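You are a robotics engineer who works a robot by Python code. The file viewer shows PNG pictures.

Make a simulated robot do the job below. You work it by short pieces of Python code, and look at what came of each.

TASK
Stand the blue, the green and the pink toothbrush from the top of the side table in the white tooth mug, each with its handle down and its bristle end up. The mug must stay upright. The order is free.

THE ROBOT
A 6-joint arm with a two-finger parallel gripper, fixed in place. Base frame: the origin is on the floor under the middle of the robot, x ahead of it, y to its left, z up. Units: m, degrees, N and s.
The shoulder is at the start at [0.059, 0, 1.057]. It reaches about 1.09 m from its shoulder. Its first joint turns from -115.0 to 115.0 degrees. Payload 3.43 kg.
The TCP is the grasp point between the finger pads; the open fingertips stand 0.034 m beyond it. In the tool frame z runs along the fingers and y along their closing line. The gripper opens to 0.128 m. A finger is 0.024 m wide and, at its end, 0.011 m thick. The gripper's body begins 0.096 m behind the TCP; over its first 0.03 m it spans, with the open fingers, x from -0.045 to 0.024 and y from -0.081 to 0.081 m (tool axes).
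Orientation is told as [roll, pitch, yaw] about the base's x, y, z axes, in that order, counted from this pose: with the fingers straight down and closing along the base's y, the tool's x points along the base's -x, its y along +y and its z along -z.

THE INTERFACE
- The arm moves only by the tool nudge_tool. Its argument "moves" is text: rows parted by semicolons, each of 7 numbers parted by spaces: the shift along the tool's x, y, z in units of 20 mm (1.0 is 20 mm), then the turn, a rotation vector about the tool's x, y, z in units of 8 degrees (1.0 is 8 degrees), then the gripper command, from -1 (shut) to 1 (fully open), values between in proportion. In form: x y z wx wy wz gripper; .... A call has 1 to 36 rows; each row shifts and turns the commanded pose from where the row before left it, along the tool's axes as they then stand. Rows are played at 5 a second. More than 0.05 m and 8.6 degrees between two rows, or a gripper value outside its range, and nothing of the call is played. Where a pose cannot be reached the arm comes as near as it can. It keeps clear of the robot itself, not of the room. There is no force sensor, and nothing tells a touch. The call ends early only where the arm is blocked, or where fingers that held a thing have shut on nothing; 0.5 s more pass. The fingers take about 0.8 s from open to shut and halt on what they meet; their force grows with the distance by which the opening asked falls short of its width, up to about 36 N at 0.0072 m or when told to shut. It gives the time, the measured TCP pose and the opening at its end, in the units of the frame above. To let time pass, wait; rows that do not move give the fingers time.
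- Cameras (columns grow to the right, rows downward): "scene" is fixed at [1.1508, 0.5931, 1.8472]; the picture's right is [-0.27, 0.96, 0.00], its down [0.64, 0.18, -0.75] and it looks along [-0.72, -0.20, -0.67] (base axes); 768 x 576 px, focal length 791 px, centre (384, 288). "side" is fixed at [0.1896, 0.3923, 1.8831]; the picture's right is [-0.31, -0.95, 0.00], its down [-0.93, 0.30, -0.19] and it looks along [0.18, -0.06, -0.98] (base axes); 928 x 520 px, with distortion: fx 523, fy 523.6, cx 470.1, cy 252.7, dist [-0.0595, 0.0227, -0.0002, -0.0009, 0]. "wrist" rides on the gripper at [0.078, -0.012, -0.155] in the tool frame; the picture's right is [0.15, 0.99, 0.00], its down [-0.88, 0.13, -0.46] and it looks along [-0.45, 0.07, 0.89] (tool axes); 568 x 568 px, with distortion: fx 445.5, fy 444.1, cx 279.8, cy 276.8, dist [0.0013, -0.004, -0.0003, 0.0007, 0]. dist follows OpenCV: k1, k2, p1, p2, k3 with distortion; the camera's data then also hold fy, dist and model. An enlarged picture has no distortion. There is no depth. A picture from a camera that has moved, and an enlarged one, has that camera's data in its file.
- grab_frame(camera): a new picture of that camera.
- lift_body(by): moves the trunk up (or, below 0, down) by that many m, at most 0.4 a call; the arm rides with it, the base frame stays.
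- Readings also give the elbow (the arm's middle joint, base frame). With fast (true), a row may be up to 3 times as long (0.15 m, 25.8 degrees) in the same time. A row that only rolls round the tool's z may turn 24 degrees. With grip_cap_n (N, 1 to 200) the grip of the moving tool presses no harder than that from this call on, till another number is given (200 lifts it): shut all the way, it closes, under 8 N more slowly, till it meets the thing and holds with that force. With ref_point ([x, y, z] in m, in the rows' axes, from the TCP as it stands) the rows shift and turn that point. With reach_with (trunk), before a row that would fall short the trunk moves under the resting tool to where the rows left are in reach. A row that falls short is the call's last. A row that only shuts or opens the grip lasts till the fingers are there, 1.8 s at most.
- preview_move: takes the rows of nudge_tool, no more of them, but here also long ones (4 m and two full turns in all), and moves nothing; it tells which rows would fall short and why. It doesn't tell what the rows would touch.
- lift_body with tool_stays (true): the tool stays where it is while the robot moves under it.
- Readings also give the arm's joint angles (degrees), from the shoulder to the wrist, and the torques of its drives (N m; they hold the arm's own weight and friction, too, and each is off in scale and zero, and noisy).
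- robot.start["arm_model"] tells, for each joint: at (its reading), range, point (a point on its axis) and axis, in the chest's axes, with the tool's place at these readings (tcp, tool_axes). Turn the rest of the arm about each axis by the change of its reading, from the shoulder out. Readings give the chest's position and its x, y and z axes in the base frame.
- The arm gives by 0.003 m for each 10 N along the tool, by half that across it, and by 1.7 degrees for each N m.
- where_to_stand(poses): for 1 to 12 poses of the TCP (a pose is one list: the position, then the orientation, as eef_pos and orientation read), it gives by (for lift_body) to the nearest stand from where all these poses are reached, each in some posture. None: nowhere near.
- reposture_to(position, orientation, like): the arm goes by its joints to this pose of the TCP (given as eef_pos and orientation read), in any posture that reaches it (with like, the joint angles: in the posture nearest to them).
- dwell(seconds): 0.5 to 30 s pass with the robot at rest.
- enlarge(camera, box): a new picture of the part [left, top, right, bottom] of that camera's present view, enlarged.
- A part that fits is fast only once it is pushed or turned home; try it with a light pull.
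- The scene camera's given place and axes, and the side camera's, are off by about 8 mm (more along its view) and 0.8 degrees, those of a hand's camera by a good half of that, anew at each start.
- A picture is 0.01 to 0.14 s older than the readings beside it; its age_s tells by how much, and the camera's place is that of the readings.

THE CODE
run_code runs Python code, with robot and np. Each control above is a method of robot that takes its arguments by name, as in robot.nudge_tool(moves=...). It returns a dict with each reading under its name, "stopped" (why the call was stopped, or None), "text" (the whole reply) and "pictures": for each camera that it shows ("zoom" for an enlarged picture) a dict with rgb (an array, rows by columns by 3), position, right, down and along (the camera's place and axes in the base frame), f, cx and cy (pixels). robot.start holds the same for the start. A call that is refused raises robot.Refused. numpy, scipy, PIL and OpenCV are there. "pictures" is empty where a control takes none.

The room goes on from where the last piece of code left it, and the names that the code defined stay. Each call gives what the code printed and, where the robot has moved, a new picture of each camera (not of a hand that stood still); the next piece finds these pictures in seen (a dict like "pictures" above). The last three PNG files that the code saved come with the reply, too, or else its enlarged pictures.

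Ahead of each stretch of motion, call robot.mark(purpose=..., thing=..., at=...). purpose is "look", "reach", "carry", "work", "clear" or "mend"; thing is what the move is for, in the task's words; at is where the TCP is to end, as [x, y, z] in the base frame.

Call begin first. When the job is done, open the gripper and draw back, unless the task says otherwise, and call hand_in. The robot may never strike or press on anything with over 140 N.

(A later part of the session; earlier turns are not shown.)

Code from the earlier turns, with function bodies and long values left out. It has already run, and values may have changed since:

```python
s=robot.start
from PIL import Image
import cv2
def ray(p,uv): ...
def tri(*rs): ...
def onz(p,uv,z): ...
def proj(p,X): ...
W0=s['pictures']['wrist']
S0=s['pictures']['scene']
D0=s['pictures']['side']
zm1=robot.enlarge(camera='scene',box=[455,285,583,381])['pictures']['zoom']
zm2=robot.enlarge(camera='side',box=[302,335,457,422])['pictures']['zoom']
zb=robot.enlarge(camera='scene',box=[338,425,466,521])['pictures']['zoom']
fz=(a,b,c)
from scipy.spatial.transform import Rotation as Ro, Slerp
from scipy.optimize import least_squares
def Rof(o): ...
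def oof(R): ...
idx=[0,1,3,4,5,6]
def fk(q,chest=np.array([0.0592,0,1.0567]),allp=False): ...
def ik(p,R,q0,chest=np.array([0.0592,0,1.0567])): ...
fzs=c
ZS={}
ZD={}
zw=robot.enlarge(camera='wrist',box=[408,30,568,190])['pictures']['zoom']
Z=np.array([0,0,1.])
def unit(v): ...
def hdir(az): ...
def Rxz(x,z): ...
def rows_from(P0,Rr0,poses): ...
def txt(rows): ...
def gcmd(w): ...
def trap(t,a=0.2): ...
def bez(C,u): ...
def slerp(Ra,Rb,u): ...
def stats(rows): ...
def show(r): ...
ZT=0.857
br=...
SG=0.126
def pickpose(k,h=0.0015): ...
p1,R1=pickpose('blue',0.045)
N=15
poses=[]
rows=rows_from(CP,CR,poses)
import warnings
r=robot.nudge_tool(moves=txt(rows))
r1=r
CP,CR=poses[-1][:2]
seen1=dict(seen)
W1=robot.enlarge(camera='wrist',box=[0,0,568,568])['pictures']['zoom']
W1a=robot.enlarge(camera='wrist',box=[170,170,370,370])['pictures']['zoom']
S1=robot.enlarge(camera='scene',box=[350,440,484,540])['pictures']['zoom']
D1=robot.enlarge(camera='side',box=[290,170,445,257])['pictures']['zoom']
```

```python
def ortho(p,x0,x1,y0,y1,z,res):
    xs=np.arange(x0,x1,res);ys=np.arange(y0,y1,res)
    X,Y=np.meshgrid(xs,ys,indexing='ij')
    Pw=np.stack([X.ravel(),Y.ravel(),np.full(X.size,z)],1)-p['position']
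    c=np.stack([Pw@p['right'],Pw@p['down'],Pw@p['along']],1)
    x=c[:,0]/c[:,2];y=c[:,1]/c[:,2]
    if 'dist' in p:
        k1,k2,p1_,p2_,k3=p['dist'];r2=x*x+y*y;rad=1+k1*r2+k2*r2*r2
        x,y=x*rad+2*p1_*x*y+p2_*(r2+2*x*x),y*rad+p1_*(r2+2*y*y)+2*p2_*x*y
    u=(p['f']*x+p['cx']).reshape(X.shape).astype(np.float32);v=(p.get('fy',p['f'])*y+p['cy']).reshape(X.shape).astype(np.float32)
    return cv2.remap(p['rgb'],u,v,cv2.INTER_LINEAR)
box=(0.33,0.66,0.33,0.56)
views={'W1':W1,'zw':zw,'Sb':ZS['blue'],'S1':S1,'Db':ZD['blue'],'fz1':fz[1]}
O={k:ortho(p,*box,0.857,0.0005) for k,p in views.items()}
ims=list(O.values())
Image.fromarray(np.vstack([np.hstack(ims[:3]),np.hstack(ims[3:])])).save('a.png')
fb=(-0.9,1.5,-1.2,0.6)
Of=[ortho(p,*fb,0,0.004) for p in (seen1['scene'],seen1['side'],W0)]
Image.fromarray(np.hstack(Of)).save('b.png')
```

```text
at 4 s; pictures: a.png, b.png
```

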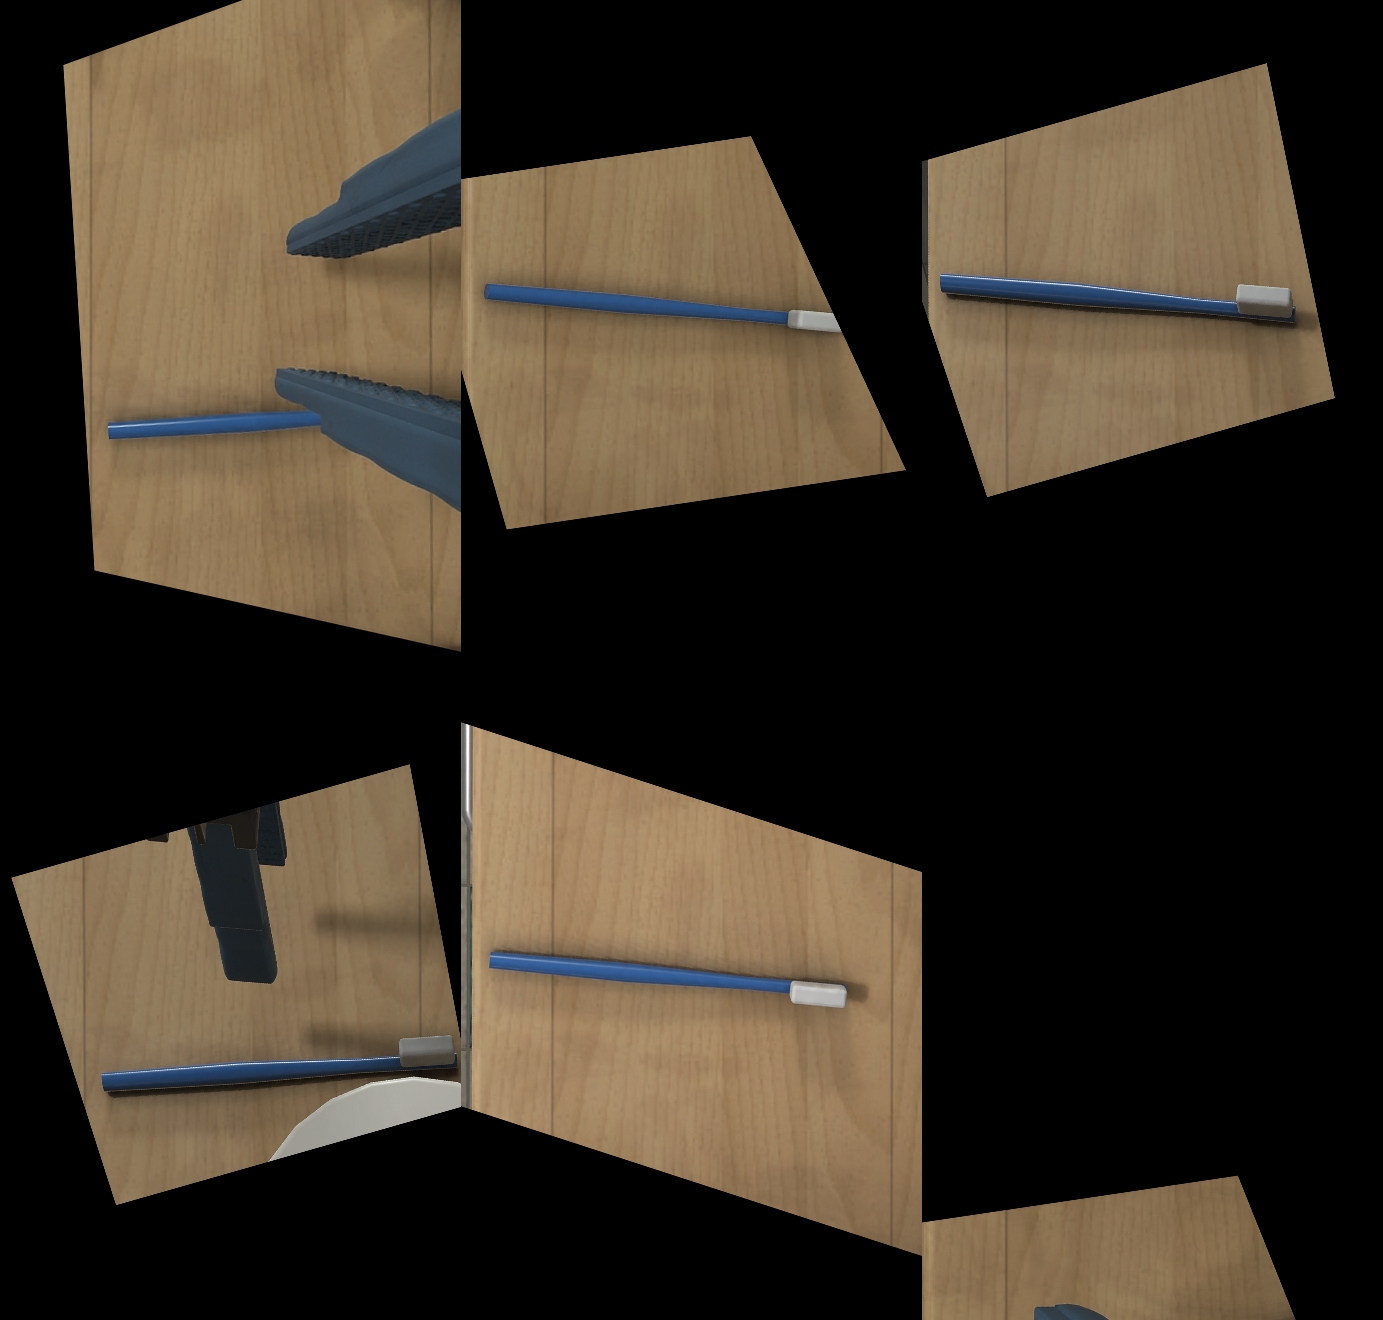

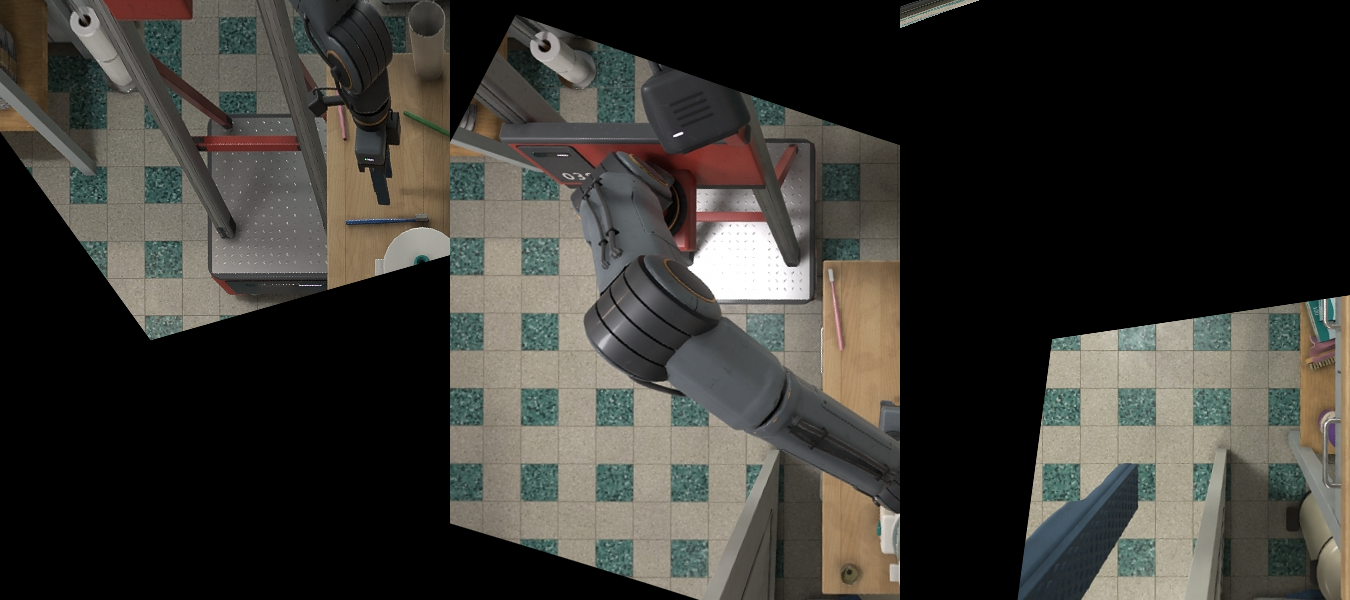

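```python
def woodmask(im):
    f=im.astype(float)+1e-3
    m=(f[...,0]>60)&(f[...,0]/f[...,1]>1.12)&(f[...,0]/f[...,1]<1.45)&(f[...,1]/f[...,2]>1.2)&(f[...,1]/f[...,2]<1.8)
    m=cv2.morphologyEx(m.astype(np.uint8),cv2.MORPH_CLOSE,np.ones((3,3),np.uint8))
    return cv2.erode(m,np.ones((11,11),np.uint8))>0
def hp(im,s1=0.8,s2=4):
    g=np.log(im.astype(np.float32).mean(2)+5);return cv2.GaussianBlur(g,(0,0),s1)-cv2.GaussianBlur(g,(0,0),s2)
def subpix(c,i,j):
    w=c[i-1:i+2,j-1:j+2]
    g=np.array([w[2,1]-w[0,1],w[1,2]-w[1,0]])/2
    h=(w[2,2]+w[0,0]-w[0,2]-w[2,0])/4
    H=np.array([[w[2,1]+w[0,1]-2*w[1,1],h],[h,w[1,2]+w[1,0]-2*w[1,1]]])
    d=-np.linalg.solve(H,g);return np.array([i,j])+np.clip(d,-1,1)
TB=(0.16,0.89,0.33,0.74);res=0.0005
OC={}
def prep(name,p):
    o=ortho(p,*TB,0.857,res);OC[name]=(hp(o),woodmask(o),p)
def match(a,b,h=22,sr=22,step=26,thr=0.6):
    Ha,Ma,pa=OC[a];Hb,Mb,pb=OC[b];out=[]
    for i in range(h+sr,Ha.shape[0]-h-sr,step):
        for j in range(h+sr,Ha.shape[1]-h-sr,step):
            if not(Ma[i-h:i+h+1,j-h:j+h+1].all() and Mb[i,j]): continue
            c=cv2.matchTemplate(Hb[i-h-sr:i+h+sr+1,j-h-sr:j+h+sr+1],Ha[i-h:i+h+1,j-h:j+h+1],cv2.TM_CCOEFF_NORMED)
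            ii,jj=np.unravel_index(c.argmax(),c.shape)
            if c.max()<thr or min(ii,jj)==0 or max(ii,jj)==2*sr: continue
            I,J=i+ii-sr,j+jj-sr
            if not Mb[I-h:I+h+1,J-h:J+h+1].all(): continue
            d=subpix(c,ii,jj)-sr
            Xa=np.array([TB[0]+i*res,TB[2]+j*res,0.857]);Xb=Xa+np.r_[d*res,0]
            out.append((proj(pa,Xa)[0],proj(pb,Xb)[0],d*res*1000))
    return out
V={'W1':('w1',W1),'zw':('w0',zw),'fz1':('w0',fz[1]),'Sb':('s',ZS['blue']),'Sg':('s',ZS['green']),'Sp':('s',ZS['pink']),'Db':('d',ZD['blue']),'Dg':('d',ZD['green']),'Dp':('d',ZD['pink'])}
for k,(c,p) in V.items(): prep(k,p)
M={}
ks=list(V)
for i,a in enumerate(ks):
    for b in ks[i+1:]:
        if V[a][0]==V[b][0]: continue
        m=match(a,b)
        if len(m)>3:
            M[a,b]=m;d=np.array([x[2] for x in m]);print(a,b,len(m),np.median(d,0),np.median(abs(d-np.median(d,0)),0))
# floor tiles
fr=0.003;fb=(-2.1,1.8,-1.8,0.75)
def tiles(p):
    o=ortho(p,*fb,0,fr);f=o.astype(float)+1
    m=((f[...,1]/f[...,0])>1.09).astype(np.uint8)
    m=cv2.morphologyEx(m,cv2.MORPH_CLOSE,np.ones((5,5),np.uint8))
    n,l,st,ce=cv2.connectedComponentsWithStats(m);out=[]
    for k in range(1,n):
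        if 47<=st[k,2]<=54 and 47<=st[k,3]<=54 and st[k,4]>0.92*st[k,2]*st[k,3]:
            out.append([fb[0]+ce[k,1]*fr,fb[2]+ce[k,0]*fr,0])
    return np.array(out)
FT={}
for nm,c,p in (('S0','s',S0),('D0','d',D0),('D1','d',seen1['side']),('W0','w0',W0)):
    t=tiles(p);FT[nm]=(c,p,t,proj(p,t));print(nm,len(t));print(t[:,:2].round(3).tolist())
```

```text
W1 zw 42 [-0.1121 -3.8243] [0.389 0.21 ]
W1 fz1 4 [-1.3425 -4.3392] [0.1757 0.1456]
W1 Sb 53 [-0.8045 -4.1748] [0.2633 0.3544]
W1 Sg 14 [-0.4895 -5.3547] [0.1107 0.1721]
W1 Db 71 [2.8418 0.3424] [0.1782 0.1717]
W1 Dg 27 [2.6822 0.9048] [0.1014 0.0873]
W1 Dp 17 [2.4974 0.746 ] [0.0854 0.0596]
zw Sb 63 [-1.2608  0.0599] [0.3482 0.2028]
zw Db 86 [3.3534 4.1364] [0.3565 0.3256]
Sb Db 70 [4.3407 4.2841] [0.6161 0.3882]
Sg Dg 79 [3.4407 7.0945] [0.5919 0.5971]
Sp Dg 6 [2.0469 5.8796] [0.1633 0.0937]
Sp Dp 71 [0.9344 5.752 ] [0.6211 0.2555]
S0 9
[[-1.945, -0.255], [-1.65, 0.043], [-1.354, 0.044], [-1.057, 0.045], [-0.764, 0.346], [-0.759, -0.251], [-0.762, 0.048], [-0.162, -0.548], [0.135, -0.547]]
D0 11
[[-0.173, 0.363], [0.426, -0.843], [0.427, -0.542], [0.428, -0.241], [0.429, 0.06], [0.729, -0.543], [0.729, -0.242], [0.73, 0.059], [1.026, -1.445], [1.03, -0.544], [1.031, -0.243]]
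D1 16
[[-0.177, -1.139], [-0.173, 0.363], [0.124, -1.141], [0.125, -0.841], [0.424, -1.142], [0.426, -0.843], [0.725, -1.443], [0.726, -1.143], [0.727, -0.843], [0.728, -0.543], [1.026, -1.445], [1.027, -1.145], [1.028, -0.844], [1.03, -0.544], [1.03, -0.243], [1.332, -0.243]]
W0 5
[[0.43, 0.049], [0.728, -0.555], [0.726, -0.254], [0.726, 0.047], [1.327, 0.346]]
at 4 s; pictures: none, as the robot has not moved
```

```python
def corr(p,c,e=None):
    Rc=np.stack([p['right'],p['down'],p['along']],1);U,_,Vt=np.linalg.svd(Rc);Rc=U@Vt
    cc=np.array(c)+(0 if e is None else np.array(e))
    q=dict(p);q['position']=p['position']+Rc@cc[:3]
    Rn=Rc@Ro.from_rotvec(cc[3:]).as_matrix();q['right'],q['down'],q['along']=Rn.T
    return q
def onzs(p,uv,z):
    uv=np.atleast_2d(np.array(uv,float))
    if 'dist' in p:
        K=np.array([[p['f'],0,p['cx']],[0,p['fy'],p['cy']],[0,0,1]])
        xy=cv2.undistortPoints(uv[:,None],K,np.array(p['dist'],float))[:,0]
    else: xy=(uv-[p['cx'],p['cy']])/p['f']
    d=xy[:,:1]*p['right']+xy[:,1:]*p['down']+p['along']
    return p['position']+d*((z-p['position'][2])/d[:,2:])
POSE={'0':s,'1':r1}
FO=[('w0',fz[0],'0',1,-1,(280,146)),('w0',fz[0],'0',-1,-1,(281,342)),('w0',fz[1],'0',1,1,(199,147)),('w0',fz[1],'0',-1,1,(144,327)),
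('w1',W1a,'1',1,-1,(157,112)),('w1',W1a,'1',1,1,(454,153)),
('s',fz[2],'0',1,-1,(226,380)),('s',fz[2],'0',-1,-1,(190,429)),('s',fz[2],'0',-1,1,(589,507)),
('d',fzs,'0',1,-1,(612,293)),('d',fzs,'0',-1,-1,(583,225)),('d',fzs,'0',1,1,(183,420)),('s',S1,'1',-1,1,(500,97))]
def unpack(x):
    return {'s':x[0:6],'d':x[6:12],'w':x[12:18],'zt':x[18],'grid':x[19:23],'dl':x[23],'e':{k:x[24+6*i:30+6*i] for i,k in enumerate(POSE)}}
def cam(U,c,p):
    if c[0]=='w':
        q=corr(p,U['w'])
        if c[1:] in U['e']:
            e=U['e'][c[1:]];P=np.array(POSE[c[1:]]['eef_pos']);Re=Ro.from_rotvec(e[3:]).as_matrix()
            q['position']=P+e[:3]+Re@(q['position']-P)
            for k in ('right','down','along'): q[k]=Re@q[k]
        return q
    return corr(p,U[c])
def resid(x,parts=False):
    U=unpack(x);out={}
    pr=[U['s']/np.r_[.005,.005,.008,[.008]*3],U['d']/np.r_[.005,.005,.008,[.008]*3],U['w']/np.r_[.003,.003,.004,[.005]*3],[(U['dl']-0.0006)/0.0005]]
    for k in POSE: pr.append(U['e'][k]/np.r_[[.0005]*3,[.0012]*3])
    out['prior']=np.concatenate(pr)
    for (a,b),m in M.items():
        Xa=onzs(cam(U,*V[a]),[t[0] for t in m],U['zt']);Xb=onzs(cam(U,*V[b]),[t[1] for t in m],U['zt'])
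        out[a+b]=((Xa-Xb)[:,:2]/[0.0003,0.0002]).ravel()
    gx,gy,pit,ang=U['grid']
    for nm,(c,p,t,uv) in FT.items():
        ij=np.round((t[:,:2]-[0.428,0.05])/0.3)
        G=np.array([gx,gy])+pit*ij@np.array([[np.cos(ang),np.sin(ang)],[-np.sin(ang),np.cos(ang)]])
        out['floor'+nm]=((onzs(cam(U,c,p),uv,0)[:,:2]-G)/0.002).ravel()
    f=[]
    for c,p,k,sx,sy,uv in FO:
        ps=POSE[k];e=U['e'][k]
        X=np.array(ps['eef_pos'])+e[:3]+Ro.from_rotvec(e[3:]).as_matrix()@Rof(ps['orientation'])@np.array([sx*0.0118,sy*(ps['gripper_width']/2+U['dl']),0.0338])
        q=cam(U,c,p);f.append((proj(q,X)[0]-uv)/q['f']*np.linalg.norm(X-q['position'])/0.0004)
    out['fing']=np.concatenate(f)
    return out if parts else np.concatenate(list(out.values()))
def solve():
    x0=np.zeros(24+6*len(POSE));x0[18]=0.857;x0[19:23]=[0.428,0.05,0.3,0]
    rr=least_squares(resid,x0,loss='soft_l1',f_scale=1.5,x_scale=0.001)
    sd=np.sqrt(np.diag(np.linalg.inv(rr.jac.T@rr.jac)))
    U=unpack(rr.x);print(U);print('sd zt',sd[18])
    print({k:round(float(np.sqrt(np.mean(v**2))),2) for k,v in resid(rr.x,True).items()})
    print(resid(rr.x,True)['fing'].round(1))
    return U
U=solve()
```

```text
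{'s': array([ 0.0022,  0.0048,  0.0029,  0.0048,  0.0009, -0.0012]), 'd': array([-0.0023, -0.0004,  0.012 , -0.0024,  0.0035, -0.0091]), 'w': array([ 0.0013,  0.0002,  0.0023,  0.0006,  0.0082, -0.0022]), 'zt': np.float64(0.8598374066191892), 'grid': array([0.4249, 0.0572, 0.2997, 0.0066]), 'dl': np.float64(0.0006778061841721958), 'e': {'0': array([-0.0003,  0.0008, -0.0016, -0.0006,  0.001 ,  0.0011]), '1': array([ 0.0003, -0.001 ,  0.0009,  0.0007,  0.0008,  0.0005])}}
sd zt 0.0008859100535031594
{'prior': 1.04, 'W1zw': 10.56, 'W1fz1': 2.04, 'W1Sb': 9.82, 'W1Sg': 0.3, 'W1Db': 9.06, 'W1Dg': 5.74, 'W1Dp': 5.29, 'zwSb': 3.51, 'zwDb': 3.56, 'SbDb': 0.79, 'SgDg': 5.52, 'SpDg': 0.24, 'SpDp': 3.53, 'floorS0': 0.54, 'floorD0': 0.37, 'floorD1': 0.29, 'floorW0': 0.74, 'fing': 0.92}
[-0.3 -0.8 -0.6  0.3  0.6  1.1 -0.4  1.8 -0.8 -0.3 -1.   0.5  1.1 -0.8
 -1.  -0.4 -0.1  2.  -1.3  2.1 -0.5 -0.2 -0.3 -0.1 -0.5  0.2]
at 4 s; pictures: none, as the robot has not moved
```

```python
def prune(U,t=0.001):
    for (a,b),m in list(M.items()):
        Xa=onzs(cam(U,*V[a]),[t_[0] for t_ in m],U['zt']);Xb=onzs(cam(U,*V[b]),[t_[1] for t_ in m],U['zt'])
        M[a,b]=[mm for mm,e in zip(m,np.linalg.norm(Xa-Xb,axis=1)) if e<t]
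        if len(M[a,b])<2: del M[a,b]
prune(U);U=solve()
ZT=U['zt']
Sc=lambda p:cam(U,'s',p);Dc=lambda p:cam(U,'d',p)
print('blue old end',tri(ray(Sc(zb),(48,193)),ray(Dc(ZD['blue']),(722,207)),ray(cam(U,'w0',zw),(72,205))))
print('green end',tri(ray(Sc(ZS['green']),(102,102)),ray(Dc(ZD['green']),(734,808-518))))
print('pink end',tri(ray(Sc(ZS['pink']),(1085-768,528)),ray(Dc(ZD['pink']),(344,1068-1036))))
za=ZT+0.005
print('green tip',onzs(Sc(ZS['green']),(660,460),za))
print('pink tip',onzs(Dc(ZD['pink']),(548,1489-1036),za))
print('blue new',tri(ray(Sc(S1),(50,357)),ray(cam(U,'w1',seen1['wrist']),(187,11))),onzs(Sc(S1),[(50,357),(753,490)],za),onzs(cam(U,'w1',seen1['wrist']),[(187,11),(193.5,160)],za))
# mug rim
rs=[(257,184),(275,133),(313,109),(390,99),(460,118),(500,150),(523,200),(513,234),(465,268),(410,279),(330,265),(280,232)]
rd=[(326,263),(343,203),(386,155),(456,135),(523,158),(561,208),(569,254),(552,324),(515,366),(447,389),(378,364),(340,320)]
def f(x):
    return np.r_[np.linalg.norm(onzs(Sc(zm1),rs,x[2])[:,:2]-x[:2],axis=1)-x[3],np.linalg.norm(onzs(Dc(zm2),rd,x[2])[:,:2]-x[:2],axis=1)-x[3]]
rr=least_squares(f,[0.2,0.554,0.96,0.036]);print('rim',rr.x,rr.fun*1000);MUG=rr.x
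bd=[(414,250),(440,184),(495,158),(440,312),(500,336)]
for z in (0.862,0.866,0.87,0.88):
    X=onzs(Dc(zm2),bd,z)[:,:2]
    print(z,least_squares(lambda x:np.linalg.norm(X-x[:2],axis=1)-x[2],[0.2,0.55,0.03]).x)
```

```text
{'s': array([ 0.0006,  0.0043, -0.005 ,  0.0053,  0.0032,  0.0007]), 'd': array([-0.0026,  0.0012,  0.0055, -0.002 ,  0.0035, -0.0063]), 'w': array([0.0015, 0.0005, 0.0008, 0.0008, 0.0069, 0.0001]), 'zt': np.float64(0.8589523697562909), 'grid': array([0.4238, 0.0571, 0.3005, 0.0035]), 'dl': np.float64(0.0010644256271746953), 'e': {'0': array([-0.0006, -0.0002, -0.0002, -0.0002,  0.0007,  0.0008]), '1': array([0.0005, 0.0002, 0.0003, 0.0005, 0.0002, 0.    ])}}
sd zt 0.000517717846058722
{'prior': 0.58, 'W1zw': 0.18, 'W1fz1': 0.6, 'W1Sb': 0.28, 'W1Sg': 0.29, 'W1Db': 0.25, 'W1Dg': 0.25, 'W1Dp': 0.37, 'zwSb': 0.32, 'zwDb': 0.15, 'SbDb': 0.16, 'SgDg': 0.44, 'SpDg': 0.25, 'SpDp': 0.34, 'floorS0': 0.39, 'floorD0': 0.28, 'floorD1': 0.27, 'floorW0': 0.78, 'fing': 0.76}
[ 0.  -0.5 -0.2  0.1  0.4  0.5 -0.3  0.8 -1.4 -0.4 -0.5  0.3  0.9 -0.5
 -0.8 -0.4  0.1  1.3 -1.9  1.4 -1.  -0.4 -0.1 -0.2 -0.7 -0.4]
blue old end (array([0.4734, 0.345 , 0.8637]), [np.float64(0.00013424287391847995), np.float64(0.0004183860239469988), np.float64(0.00044627213956679475)])
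green end (array([0.2943, 0.5035, 0.8639]), [np.float64(0.00010897815392289204), np.float64(0.00010897815392271695)])
pink end (array([0.3516, 0.3765, 0.8632]), [np.float64(0.00016135433411592132), np.float64(0.00016135433411587112)])
green tip [[0.3732 0.6623 0.864 ]]
pink tip [[0.1771 0.3511 0.864 ]]
blue new (array([0.5308, 0.3793, 0.8433]), [np.float64(0.002886052672896496), np.float64(0.002886052672896362)]) [[0.5433 0.3865 0.864 ]
 [0.5324 0.5629 0.864 ]] [[0.5278 0.3776 0.864 ]
 [0.5264 0.4417 0.864 ]]
rim [0.1971 0.5565 0.9595 0.0357] [ 0.1893  0.1726 -0.0615 -0.0227  0.2485 -0.348   0.1184  0.1012 -0.5287
 -0.2162  0.4035  0.5599  0.2552 -0.1095  0.1258  0.0344 -0.0398 -0.3197
 -0.8189 -0.2676  0.3351  0.6887 -0.3359 -0.164 ]
0.862 [0.1969 0.5566 0.0281]
0.866 [0.1969 0.556  0.028 ]
0.87 [0.1969 0.5554 0.0279]
0.88 [0.1968 0.5538 0.0276]
at 4 s; pictures: none, as the robot has not moved
```

```python
Wn=robot.enlarge(camera='wrist',box=[0,0,568,568])['pictures']['zoom']
Sn=robot.enlarge(camera='scene',box=[350,440,484,540])['pictures']['zoom']
Sf=robot.grab_frame(camera='scene')['pictures']['scene']
Image.fromarray(np.hstack([W1['rgb'],Wn['rgb']])).save('a.png')
Image.fromarray(np.hstack([Sn['rgb'],Sf['rgb']])).save('b.png')
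```

```text
at 4 s; pictures: a.png, b.png
```

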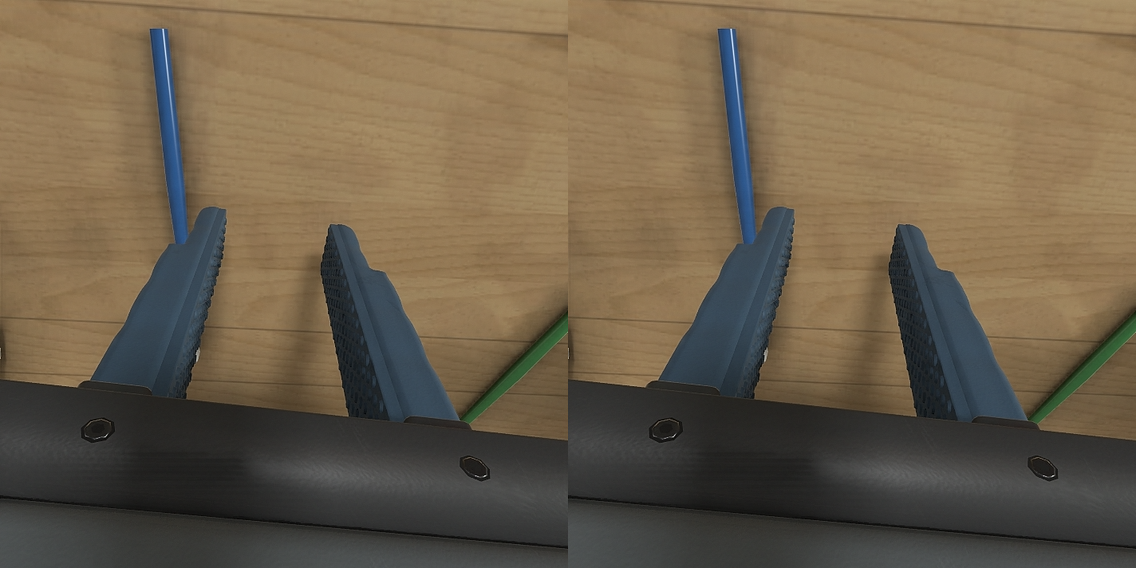

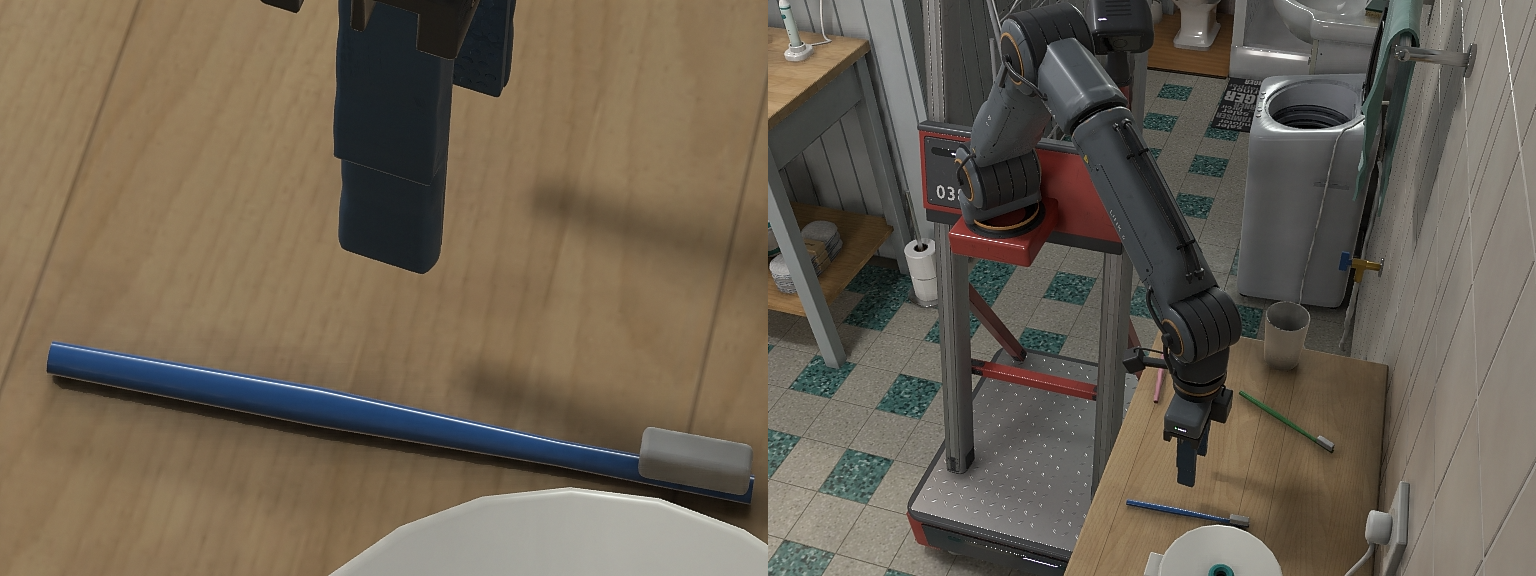

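```python
print(onzs(cam(U,'w1',Wn),[(159,29),(172,160),(180,240)],za))
print('lid edge',onzs(Dc(D0),[(300,125),(280,124),(320,113)],1.055))
br={'blue':((0.5433,0.3865),(0.5324,0.5629)),'green':((0.2943,0.5035),(0.3732,0.6623)),'pink':((0.3516,0.3765),(0.1771,0.3511))}
CP=np.array([0.4849,0.4678,0.935]);CR=Rof(r1['orientation'])
p2,R2=pickpose('blue',0.0015);print(p2,oof(R2))
N=7;poses=[]
for i in range(1,N+1):
    u=float(trap(i/N,0.3))
    poses.append((bez([CP,CP+(p2-CP)*[0.7,0.7,0],p2+[0,0,0.04],p2+[0,0,0.018],p2],u),slerp(CR,R2,min(1,i/4)),gcmd(0.045)))
rows=rows_from(CP,CR,poses);stats(rows)
print(np.array([q[0]-p2 for q in poses]))
robot.mark(purpose='reach',thing='blue toothbrush',at=[float(v) for v in p2])
r=robot.nudge_tool(moves=txt(rows));show(r);r2=r;print(fk(r['joint angles'])[0])
CP,CR=poses[-1][:2]
```

```text
[[0.5407 0.3852 0.864 ]
 [0.5376 0.4424 0.864 ]
 [0.5352 0.4855 0.864 ]]
lid edge [[0.6379 0.5504 1.055 ]
 [0.6503 0.5825 1.055 ]
 [0.6487 0.5126 1.055 ]]
[0.5355 0.5123 0.8945] [ 0.      0.     93.5359]
7 rows; max step 0.02199841369600116 max turn 2.1341186211049985
[[-0.044  -0.0387  0.0405]
 [-0.0275 -0.0242  0.0399]
 [-0.0119 -0.0105  0.0359]
 [-0.0036 -0.0031  0.0272]
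 [-0.0004 -0.0004  0.0142]
 [-0.     -0.      0.0035]
 [ 0.      0.      0.    ]]
{'stopped': None, 'time': 5.6, 'eef_pos': [0.5367, 0.5138, 0.8946], 'orientation': [0.2, -0.3, 93.6], 'gripper_width': 0.0451, 'joint angles': [-46.9, 44.0, 0.0, 77.5, 0.3, 58.5, -46.8], 'joint torques': [-0.82, -33.67, -0.93, -10.3, -0.2, -0.18, 0.25], 'chest position': [0.0591, -0.0, 1.0567]}
[0.5373 0.5125 0.895 ]
at 6 s; pictures: scene, wrist, side
```

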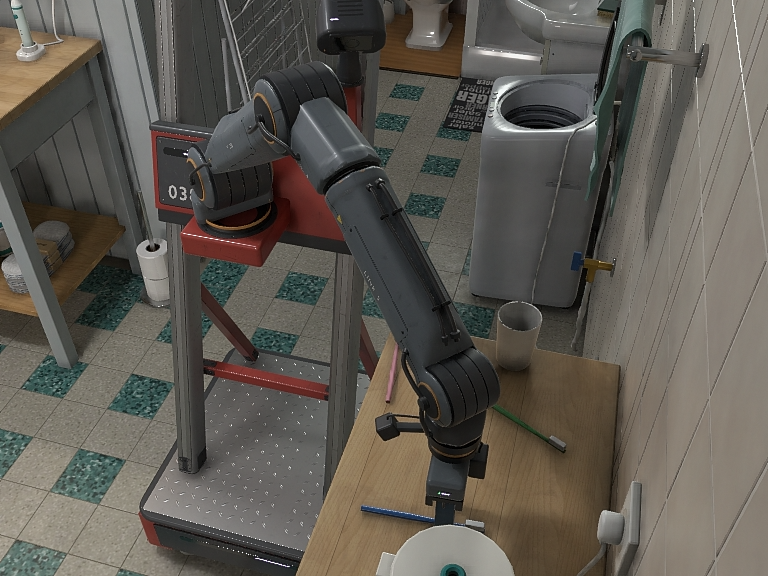

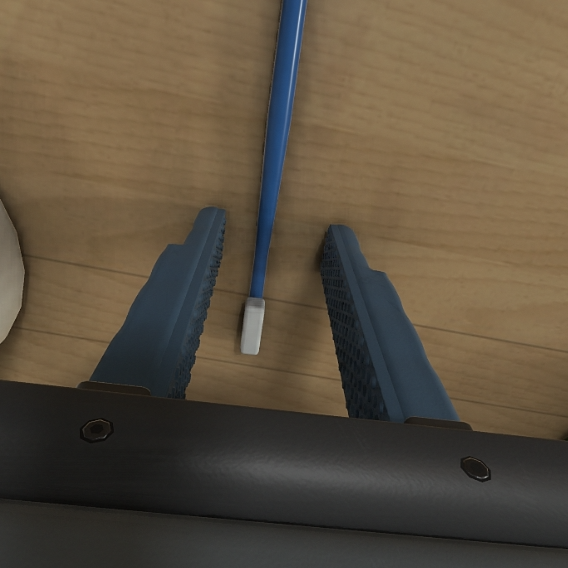

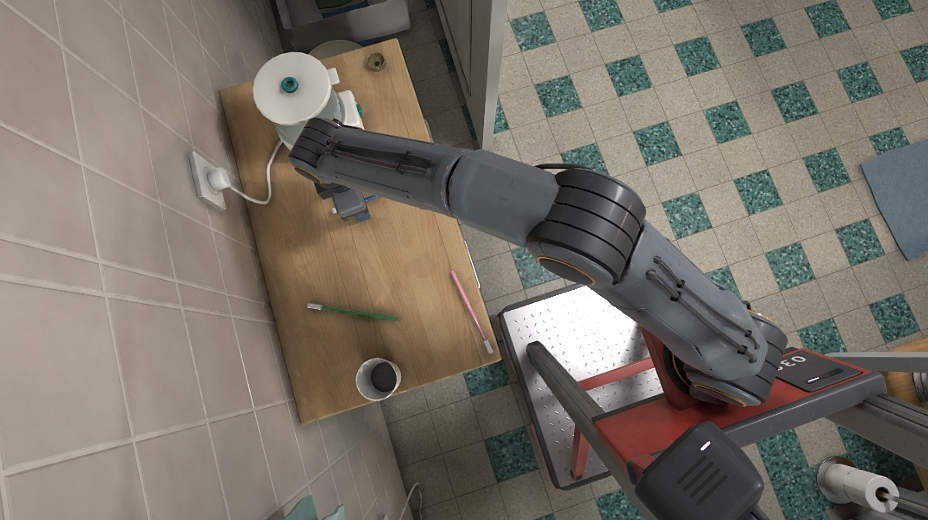

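```python
W2=robot.enlarge(camera='wrist',box=[0,0,568,568])['pictures']['zoom']
W2a=robot.enlarge(camera='wrist',box=[170,170,370,370])['pictures']['zoom']
S2=robot.enlarge(camera='scene',box=[355,450,489,550])['pictures']['zoom']
POSE['2']=r2;V['W2']=('w2',W2);prep('W2',W2)
for b in ('W1','zw','fz1','Sb','Db','Dg','Sg'):
    m=match('W2',b)
    if len(m)>3: M['W2',b]=m
prune(U,0.003);U=solve();prune(U);U=solve()
print('tip height',r2['eef_pos'][2]+U['e']['2'][2]-0.034-U['zt'])
def intool(X,k):
    e=U['e'].get(k,np.zeros(6));ps=POSE[k]
    return (X-np.array(ps['eef_pos'])-e[:3])@(Ro.from_rotvec(e[3:]).as_matrix()@Rof(ps['orientation']))
print(intool(onzs(cam(U,'w2',seen['wrist']),[(294,2),(276,140),(258,295)],U['zt']+0.005),'2'))
```

```text
{'s': array([ 0.0005,  0.004 , -0.0028,  0.0052,  0.0029,  0.0004]), 'd': array([-0.0024,  0.0006,  0.0068, -0.0023,  0.0036, -0.0067]), 'w': array([ 0.0014,  0.0004,  0.0013,  0.0008,  0.0072, -0.0001]), 'zt': np.float64(0.8597009168747082), 'grid': array([0.4236, 0.0568, 0.3003, 0.004 ]), 'dl': np.float64(0.0009298598771273584), 'e': {'0': array([-0.0007, -0.0002, -0.0001, -0.0004,  0.0009,  0.001 ]), '1': array([ 0.0002, -0.0005,  0.0011,  0.0005, -0.0001,  0.0001]), '2': array([ 0.0003,  0.0009, -0.0007,  0.    ,  0.0004, -0.0001])}}
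sd zt 0.0005472884263149178
{'prior': 0.76, 'W1zw': 0.19, 'W1fz1': 0.53, 'W1Sb': 0.28, 'W1Sg': 0.29, 'W1Db': 0.26, 'W1Dg': 0.25, 'W1Dp': 0.37, 'zwSb': 0.32, 'zwDb': 0.14, 'SbDb': 0.17, 'SgDg': 0.44, 'SpDg': 0.25, 'SpDp': 0.34, 'W2W1': 0.65, 'W2zw': 0.18, 'W2fz1': 0.15, 'W2Sb': 0.18, 'W2Db': 0.21, 'W2Dg': 0.1, 'W2Sg': 0.69, 'floorS0': 0.4, 'floorD0': 0.31, 'floorD1': 0.27, 'floorW0': 0.77, 'fing': 0.77}
[-0.  -0.5 -0.2  0.2  0.5  0.5 -0.2  1.  -1.1 -0.3 -0.6  0.3  1.  -0.5
 -0.9 -0.3  0.1  1.5 -1.8  1.5 -1.  -0.5 -0.  -0.1 -0.8 -0.5]
{'s': array([ 0.0005,  0.004 , -0.0029,  0.0052,  0.0029,  0.0004]), 'd': array([-0.0024,  0.0006,  0.0068, -0.0022,  0.0037, -0.0067]), 'w': array([ 0.0014,  0.0004,  0.0013,  0.0008,  0.0072, -0.0001]), 'zt': np.float64(0.8596846262666323), 'grid': array([0.4236, 0.0568, 0.3004, 0.004 ]), 'dl': np.float64(0.0009354603874777536), 'e': {'0': array([-0.0007, -0.0002, -0.0001, -0.0004,  0.0009,  0.001 ]), '1': array([ 0.0002, -0.0005,  0.001 ,  0.0005, -0.0001,  0.0001]), '2': array([ 0.0003,  0.0009, -0.0008,  0.0001,  0.0004, -0.0002])}}
sd zt 0.0005477396876329023
{'prior': 0.76, 'W1zw': 0.19, 'W1fz1': 0.54, 'W1Sb': 0.28, 'W1Sg': 0.29, 'W1Db': 0.26, 'W1Dg': 0.25, 'W1Dp': 0.37, 'zwSb': 0.32, 'zwDb': 0.14, 'SbDb': 0.17, 'SgDg': 0.44, 'SpDg': 0.25, 'SpDp': 0.18, 'W2W1': 0.21, 'W2zw': 0.18, 'W2fz1': 0.15, 'W2Sb': 0.18, 'W2Db': 0.21, 'W2Dg': 0.1, 'W2Sg': 0.69, 'floorS0': 0.41, 'floorD0': 0.31, 'floorD1': 0.26, 'floorW0': 0.78, 'fing': 0.77}
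[ 0.  -0.5 -0.2  0.2  0.5  0.5 -0.2  1.  -1.1 -0.3 -0.6  0.3  1.  -0.5
 -0.8 -0.3  0.1  1.4 -1.8  1.5 -1.  -0.5 -0.  -0.1 -0.7 -0.5]
tip height 0.0001555465820530788
[[ 0.0948 -0.0063  0.0286]
 [ 0.0471 -0.0056  0.0289]
 [-0.0249 -0.0036  0.0293]]
at 6 s; pictures: 032_zoom.png, 033_zoom.png, 034_zoom.png
```

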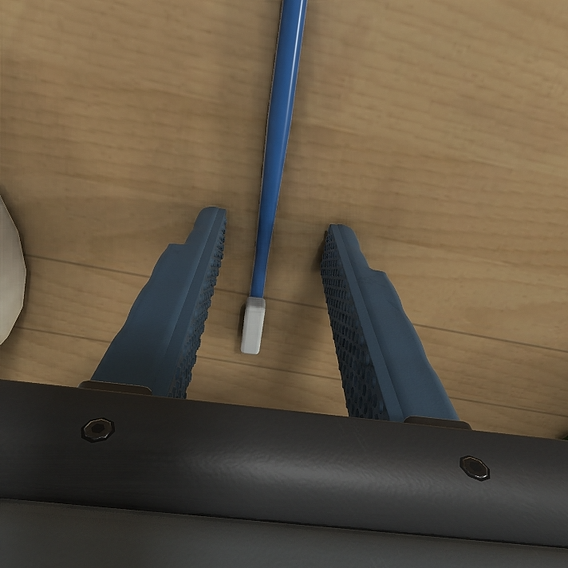

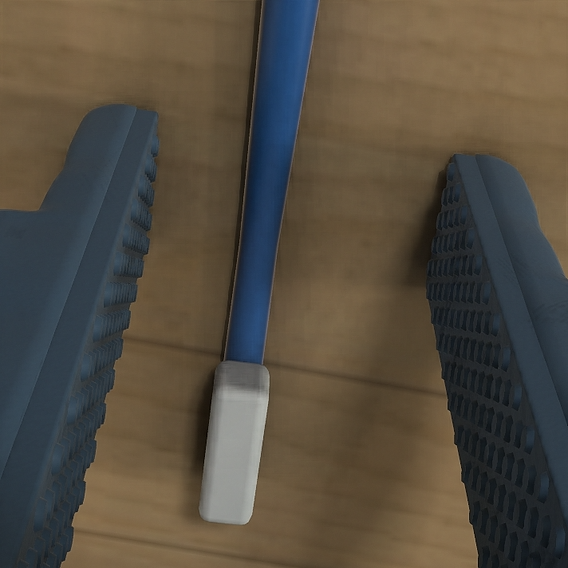

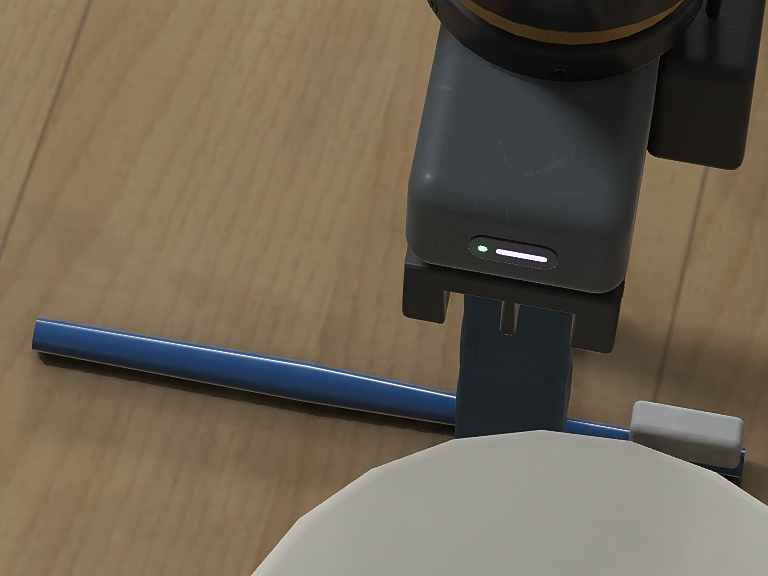

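```python
ZT=0.8595
MC=np.array([0.1971,0.5565,0.96])
EB=np.array([0.124,0,0.0295])   # handle end in tool frame
def placeR(head,leanaz,lean):
    a=np.cos(np.radians(lean))*Z+np.sin(np.radians(lean))*hdir(leanaz)
    h=hdir(head);z=h-Z*(h@a)/a[2]
    return Rxz(-a,z)
def report(poses,q,E):
    for p,R,g in poses:
        q,e=ik(p,R,q)
        print('tcp',p.round(3),'end',(p+R@E).round(3),'wr',(p-0.251*R[:,2]).round(3),'cam',(p+R@[0.10,-0.012,-0.165]).round(3),q[idx].round(0),round(e,4))
def go(poses,**k):
    global CP,CR
    rows=rows_from(CP,CR,poses);r=robot.nudge_tool(moves=txt(rows),**k);show(r)
    CP,CR=poses[-1][0].copy(),poses[-1][1].copy()
    print('cmd',CP,'err mm',(np.array(r['eef_pos'])-CP)*1000,'fk err',(fk(r['joint angles'],np.array(r['chest position']))[0]-CP)*1000,'deg',np.degrees(Ro.from_matrix(Rof(r['orientation'])@CR.T).as_rotvec()))
    return r
pg=CP+CR@np.array([-0.003,-0.004,-0.0004])
Rp=placeR(128,85,22)
eh=MC+hdir(85)*0.004+[0,0,0.025];ph=eh-Rp@EB
N=18;carry=[]
for i in range(1,N+1):
    u=float(trap(i/N,0.25));v=float(trap((i-2)/(N-3),0.2))
    carry.append((bez([pg,pg+[0,0,0.13],ph+[0.16,-0.02,0.02],ph],u),slerp(CR,Rp,v),-1))
stats(rows_from(pg,CR,carry));report(carry,r['joint angles'],EB)
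print(robot.preview_move(moves=txt(rows_from(CP,CR,carry)))['text'])
```

```text
18 rows; max step 0.0349593339016173 max turn 6.313454013117703
tcp [0.539 0.516 0.898] end [0.547 0.392 0.869] wr [0.539 0.516 1.149] cam [0.557 0.416 1.063] [-47.  44.  77.  -0.  59. -46.] 0.0
tcp [0.539 0.516 0.908] end [0.546 0.392 0.878] wr [0.539 0.516 1.159] cam [0.557 0.417 1.073] [-47.  44.  76.  -0.  60. -46.] 0.0
tcp [0.537 0.516 0.923] end [0.545 0.393 0.892] wr [0.539 0.512 1.174] cam [0.557 0.415 1.087] [-47.  42.  76.   1.  61. -47.] 0.0
tcp [0.531 0.518 0.945] end [0.54  0.396 0.907] wr [0.54  0.502 1.195] cam [0.557 0.409 1.102] [-46.  40.  77.   4.  62. -50.] 0.0
tcp [0.521 0.521 0.97 ] end [0.53  0.403 0.923] wr [0.54  0.486 1.218] cam [0.555 0.401 1.118] [-45.  38.  78.  10.  62. -55.] 0.0
tcp [0.506 0.525 0.995] end [0.515 0.412 0.936] wr [0.539 0.467 1.237] cam [0.55  0.392 1.128] [-44.  35.  81.  17.  62. -60.] 0.0
tcp [0.487 0.53  1.018] end [0.496 0.424 0.948] wr [0.534 0.451 1.251] cam [0.541 0.387 1.136] [-44.  32.  83.  24.  62. -66.] 0.0
tcp [0.464 0.536 1.039] end [0.472 0.437 0.959] wr [0.525 0.437 1.261] cam [0.528 0.384 1.14 ] [-43.  29.  86.  31.  62. -71.] 0.0
tcp [0.439 0.542 1.058] end [0.445 0.452 0.969] wr [0.513 0.424 1.266] cam [0.511 0.383 1.14 ] [-43.  27.  89.  38.  63. -76.] 0.0
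tcp [0.411 0.549 1.074] end [0.414 0.467 0.977] wr [0.499 0.414 1.267] cam [0.491 0.385 1.138] [-43.  24.  93.  45.  63. -81.] 0.0
tcp [0.381 0.556 1.088] end [0.381 0.484 0.983] wr [0.481 0.406 1.262] cam [0.467 0.389 1.131] [-44.  22.  97.  52.  63. -87.] 0.0
tcp [0.349 0.563 1.098] end [0.345 0.501 0.987] wr [0.462 0.399 1.252] cam [0.441 0.394 1.122] [-45.  21. 101.  60.  64. -92.] 0.0
tcp [0.315 0.569 1.106] end [0.307 0.518 0.99 ] wr [0.439 0.395 1.238] cam [0.412 0.402 1.108] [-46.  19. 105.  67.  65. -99.] 0.0
tcp [0.282 0.575 1.11 ] end [0.268 0.535 0.99 ] wr [0.416 0.393 1.218] cam [0.382 0.411 1.092] [ -48.   19.  109.   75.   66. -105.] 0.0
tcp [0.254 0.58  1.111] end [0.237 0.548 0.989] wr [0.397 0.393 1.199] cam [0.357 0.42  1.075] [ -49.   19.  112.   81.   68. -111.] 0.0
tcp [0.235 0.582 1.11 ] end [0.214 0.557 0.987] wr [0.382 0.393 1.185] cam [0.338 0.426 1.064] [ -51.   19.  114.   85.   69. -115.] 0.0
tcp [0.223 0.584 1.109] end [0.201 0.56  0.985] wr [0.371 0.394 1.18 ] cam [0.327 0.428 1.06 ] [ -52.   18.  116.   87.   69. -117.] 0.0
tcp [0.219 0.584 1.108] end [0.197 0.56  0.985] wr [0.367 0.395 1.179] cam [0.323 0.429 1.059] [ -52.   18.  116.   87.   69. -117.] 0.0
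every row is in reach
at 6 s; pictures: scene, wrist, side
```

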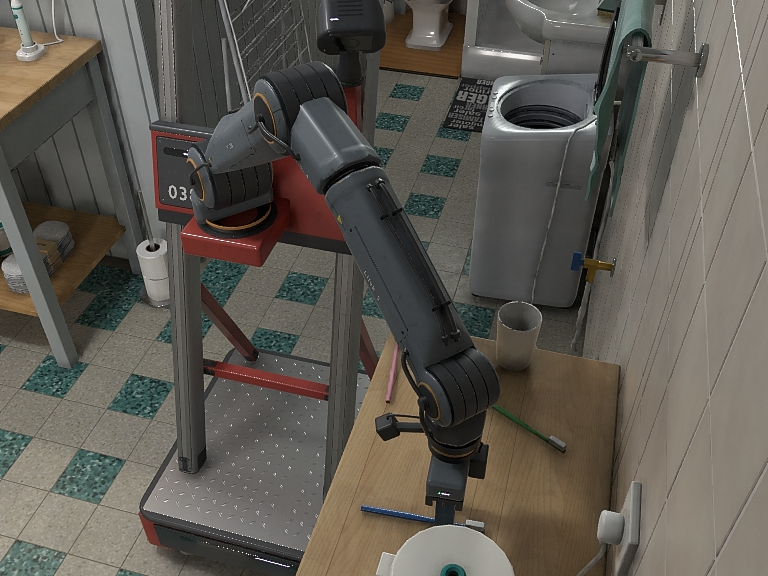

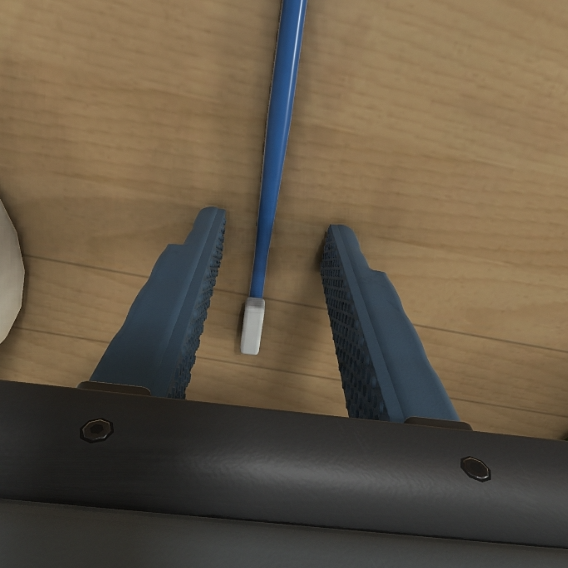

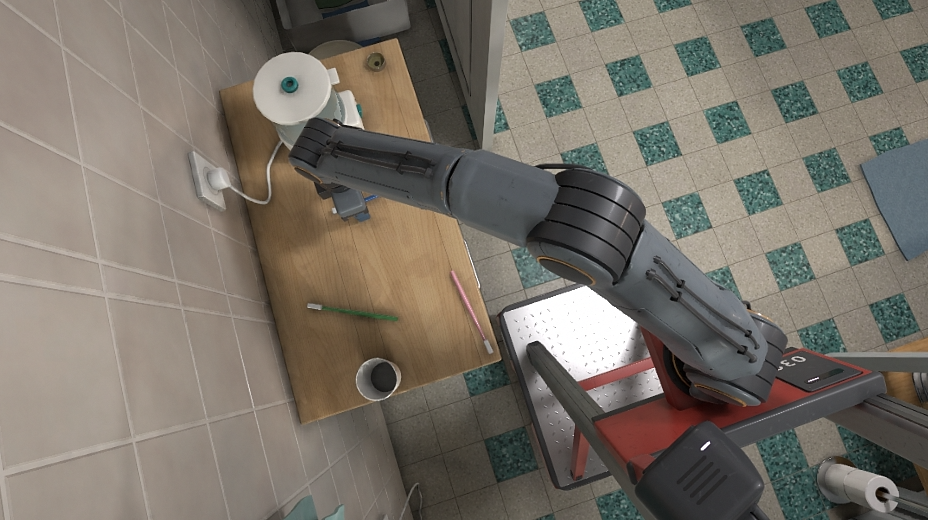

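```python
robot.mark(purpose='reach',thing='blue toothbrush',at=[float(v) for v in pg])
r=go([(pg,CR,gcmd(0.03)),(pg,CR,-1)],grip_cap_n=22)
ef=MC-hdir(85)*0.013;ef[2]=0.872;pf=ef-Rp@EB
if 0.0025<r['gripper_width']<0.013 and not r['stopped']:
    robot.mark(purpose='carry',thing='blue toothbrush',at=[float(v) for v in pf])
    r=go(carry);r3=r
```

```text
{'stopped': None, 'time': 7.6, 'eef_pos': [0.5412, 0.5164, 0.8951], 'orientation': [0.2, -0.3, 93.5], 'gripper_width': 0.0099, 'joint angles': [-46.9, 44.7, 0.0, 76.1, 0.3, 59.2, -46.8], 'joint torques': [0.17, -34.4, -1.84, -11.13, -0.14, 0.05, 0.12], 'chest position': [0.0592, -0.0001, 1.0567]}
cmd [0.5393 0.5155 0.8949] err mm [1.8635 0.8989 0.2476] fk err [1.7139 0.9333 0.8774] deg [ 0.2872  0.218  -0.0354]
{'stopped': None, 'time': 11.6, 'eef_pos': [0.2202, 0.5845, 1.1103], 'orientation': [40.6, -67.8, 85.0], 'gripper_width': 0.0098, 'joint angles': [-52.0, 18.1, 0.0, 115.7, 87.2, 68.5, -116.3], 'joint torques': [-1.16, -22.39, -1.83, -10.33, 0.72, 0.88, 0.1], 'chest position': [0.0592, -0.0001, 1.0567]}
cmd [0.2189 0.5845 1.1083] err mm [1.2853 0.0342 1.9697] fk err [ 0.9474 -0.0353  2.0414] deg [-0.2073 -0.0752 -0.229 ]
at 12 s; pictures: scene, wrist, side
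```

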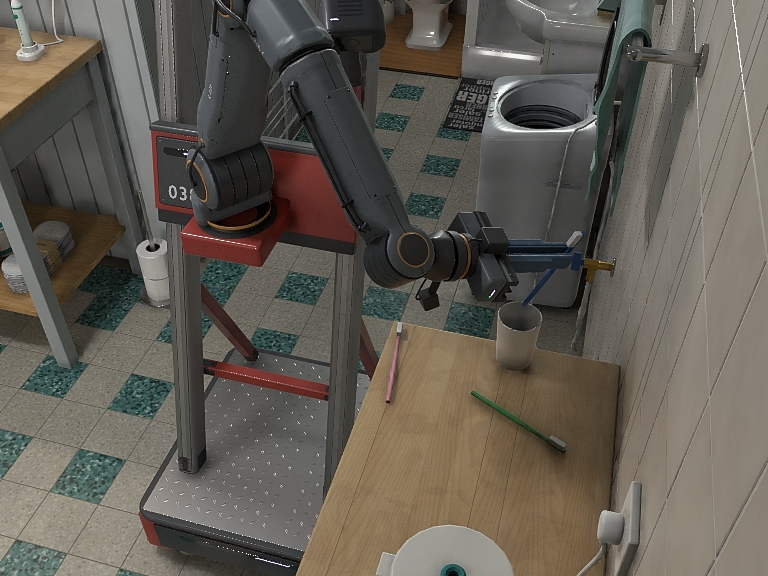

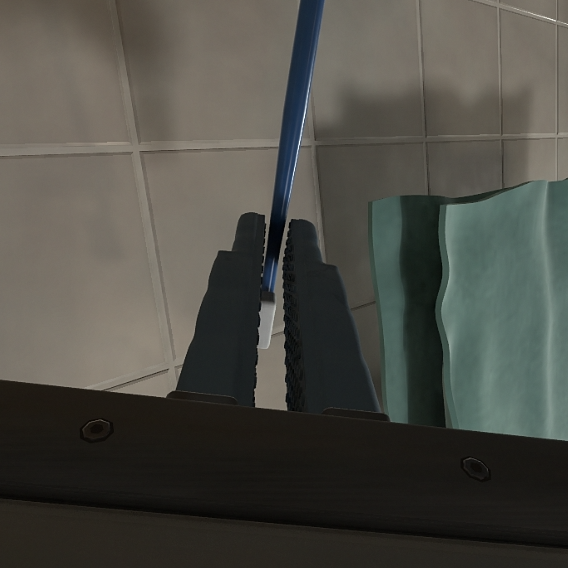

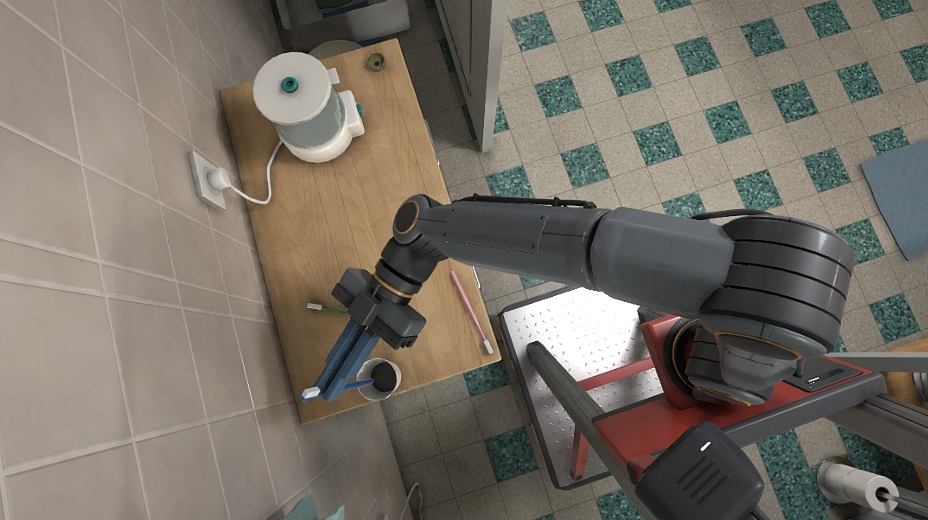

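```python
def mugviews(sb=[470,222,640,380],db=[290,335,445,422]):
    a=robot.enlarge(camera='scene',box=sb)['pictures']['zoom'];b=robot.enlarge(camera='side',box=db)['pictures']['zoom']
    return Sc(a),Dc(b)
def overlay(p,pts,name):
    im=p['rgb'].copy()
    ring=[MC+0.0357*hdir(a) for a in range(0,360,20)]
    for uv in proj(p,np.array(ring)): cv2.circle(im,tuple(int(round(v)) for v in uv),1,(255,255,0),-1)
    if len(pts):
        for uv in proj(p,np.array(pts)): cv2.circle(im,tuple(int(round(v)) for v in uv),2,(255,0,0),-1)
    Image.fromarray(im).save(name)
a,b=mugviews()
Pm=np.array(r['eef_pos']);Rm=Rof(r['orientation'])
pts=[Pm+Rm@EB,Pm+Rm@(EB-[0.176,0,0])];print(pts,proj(a,np.array(pts)),proj(b,np.array(pts)))
overlay(a,pts,'a.png');overlay(b,pts,'b.png')
```

```text
[array([0.1988, 0.5602, 0.987 ]), array([0.2046, 0.6264, 1.15  ])] [[273.1706 302.8818]
 [487.5534  40.7821]] [[487.3697 264.1748]
 [ 73.1649 364.6617]]
at 12 s; pictures: a.png, b.png
```

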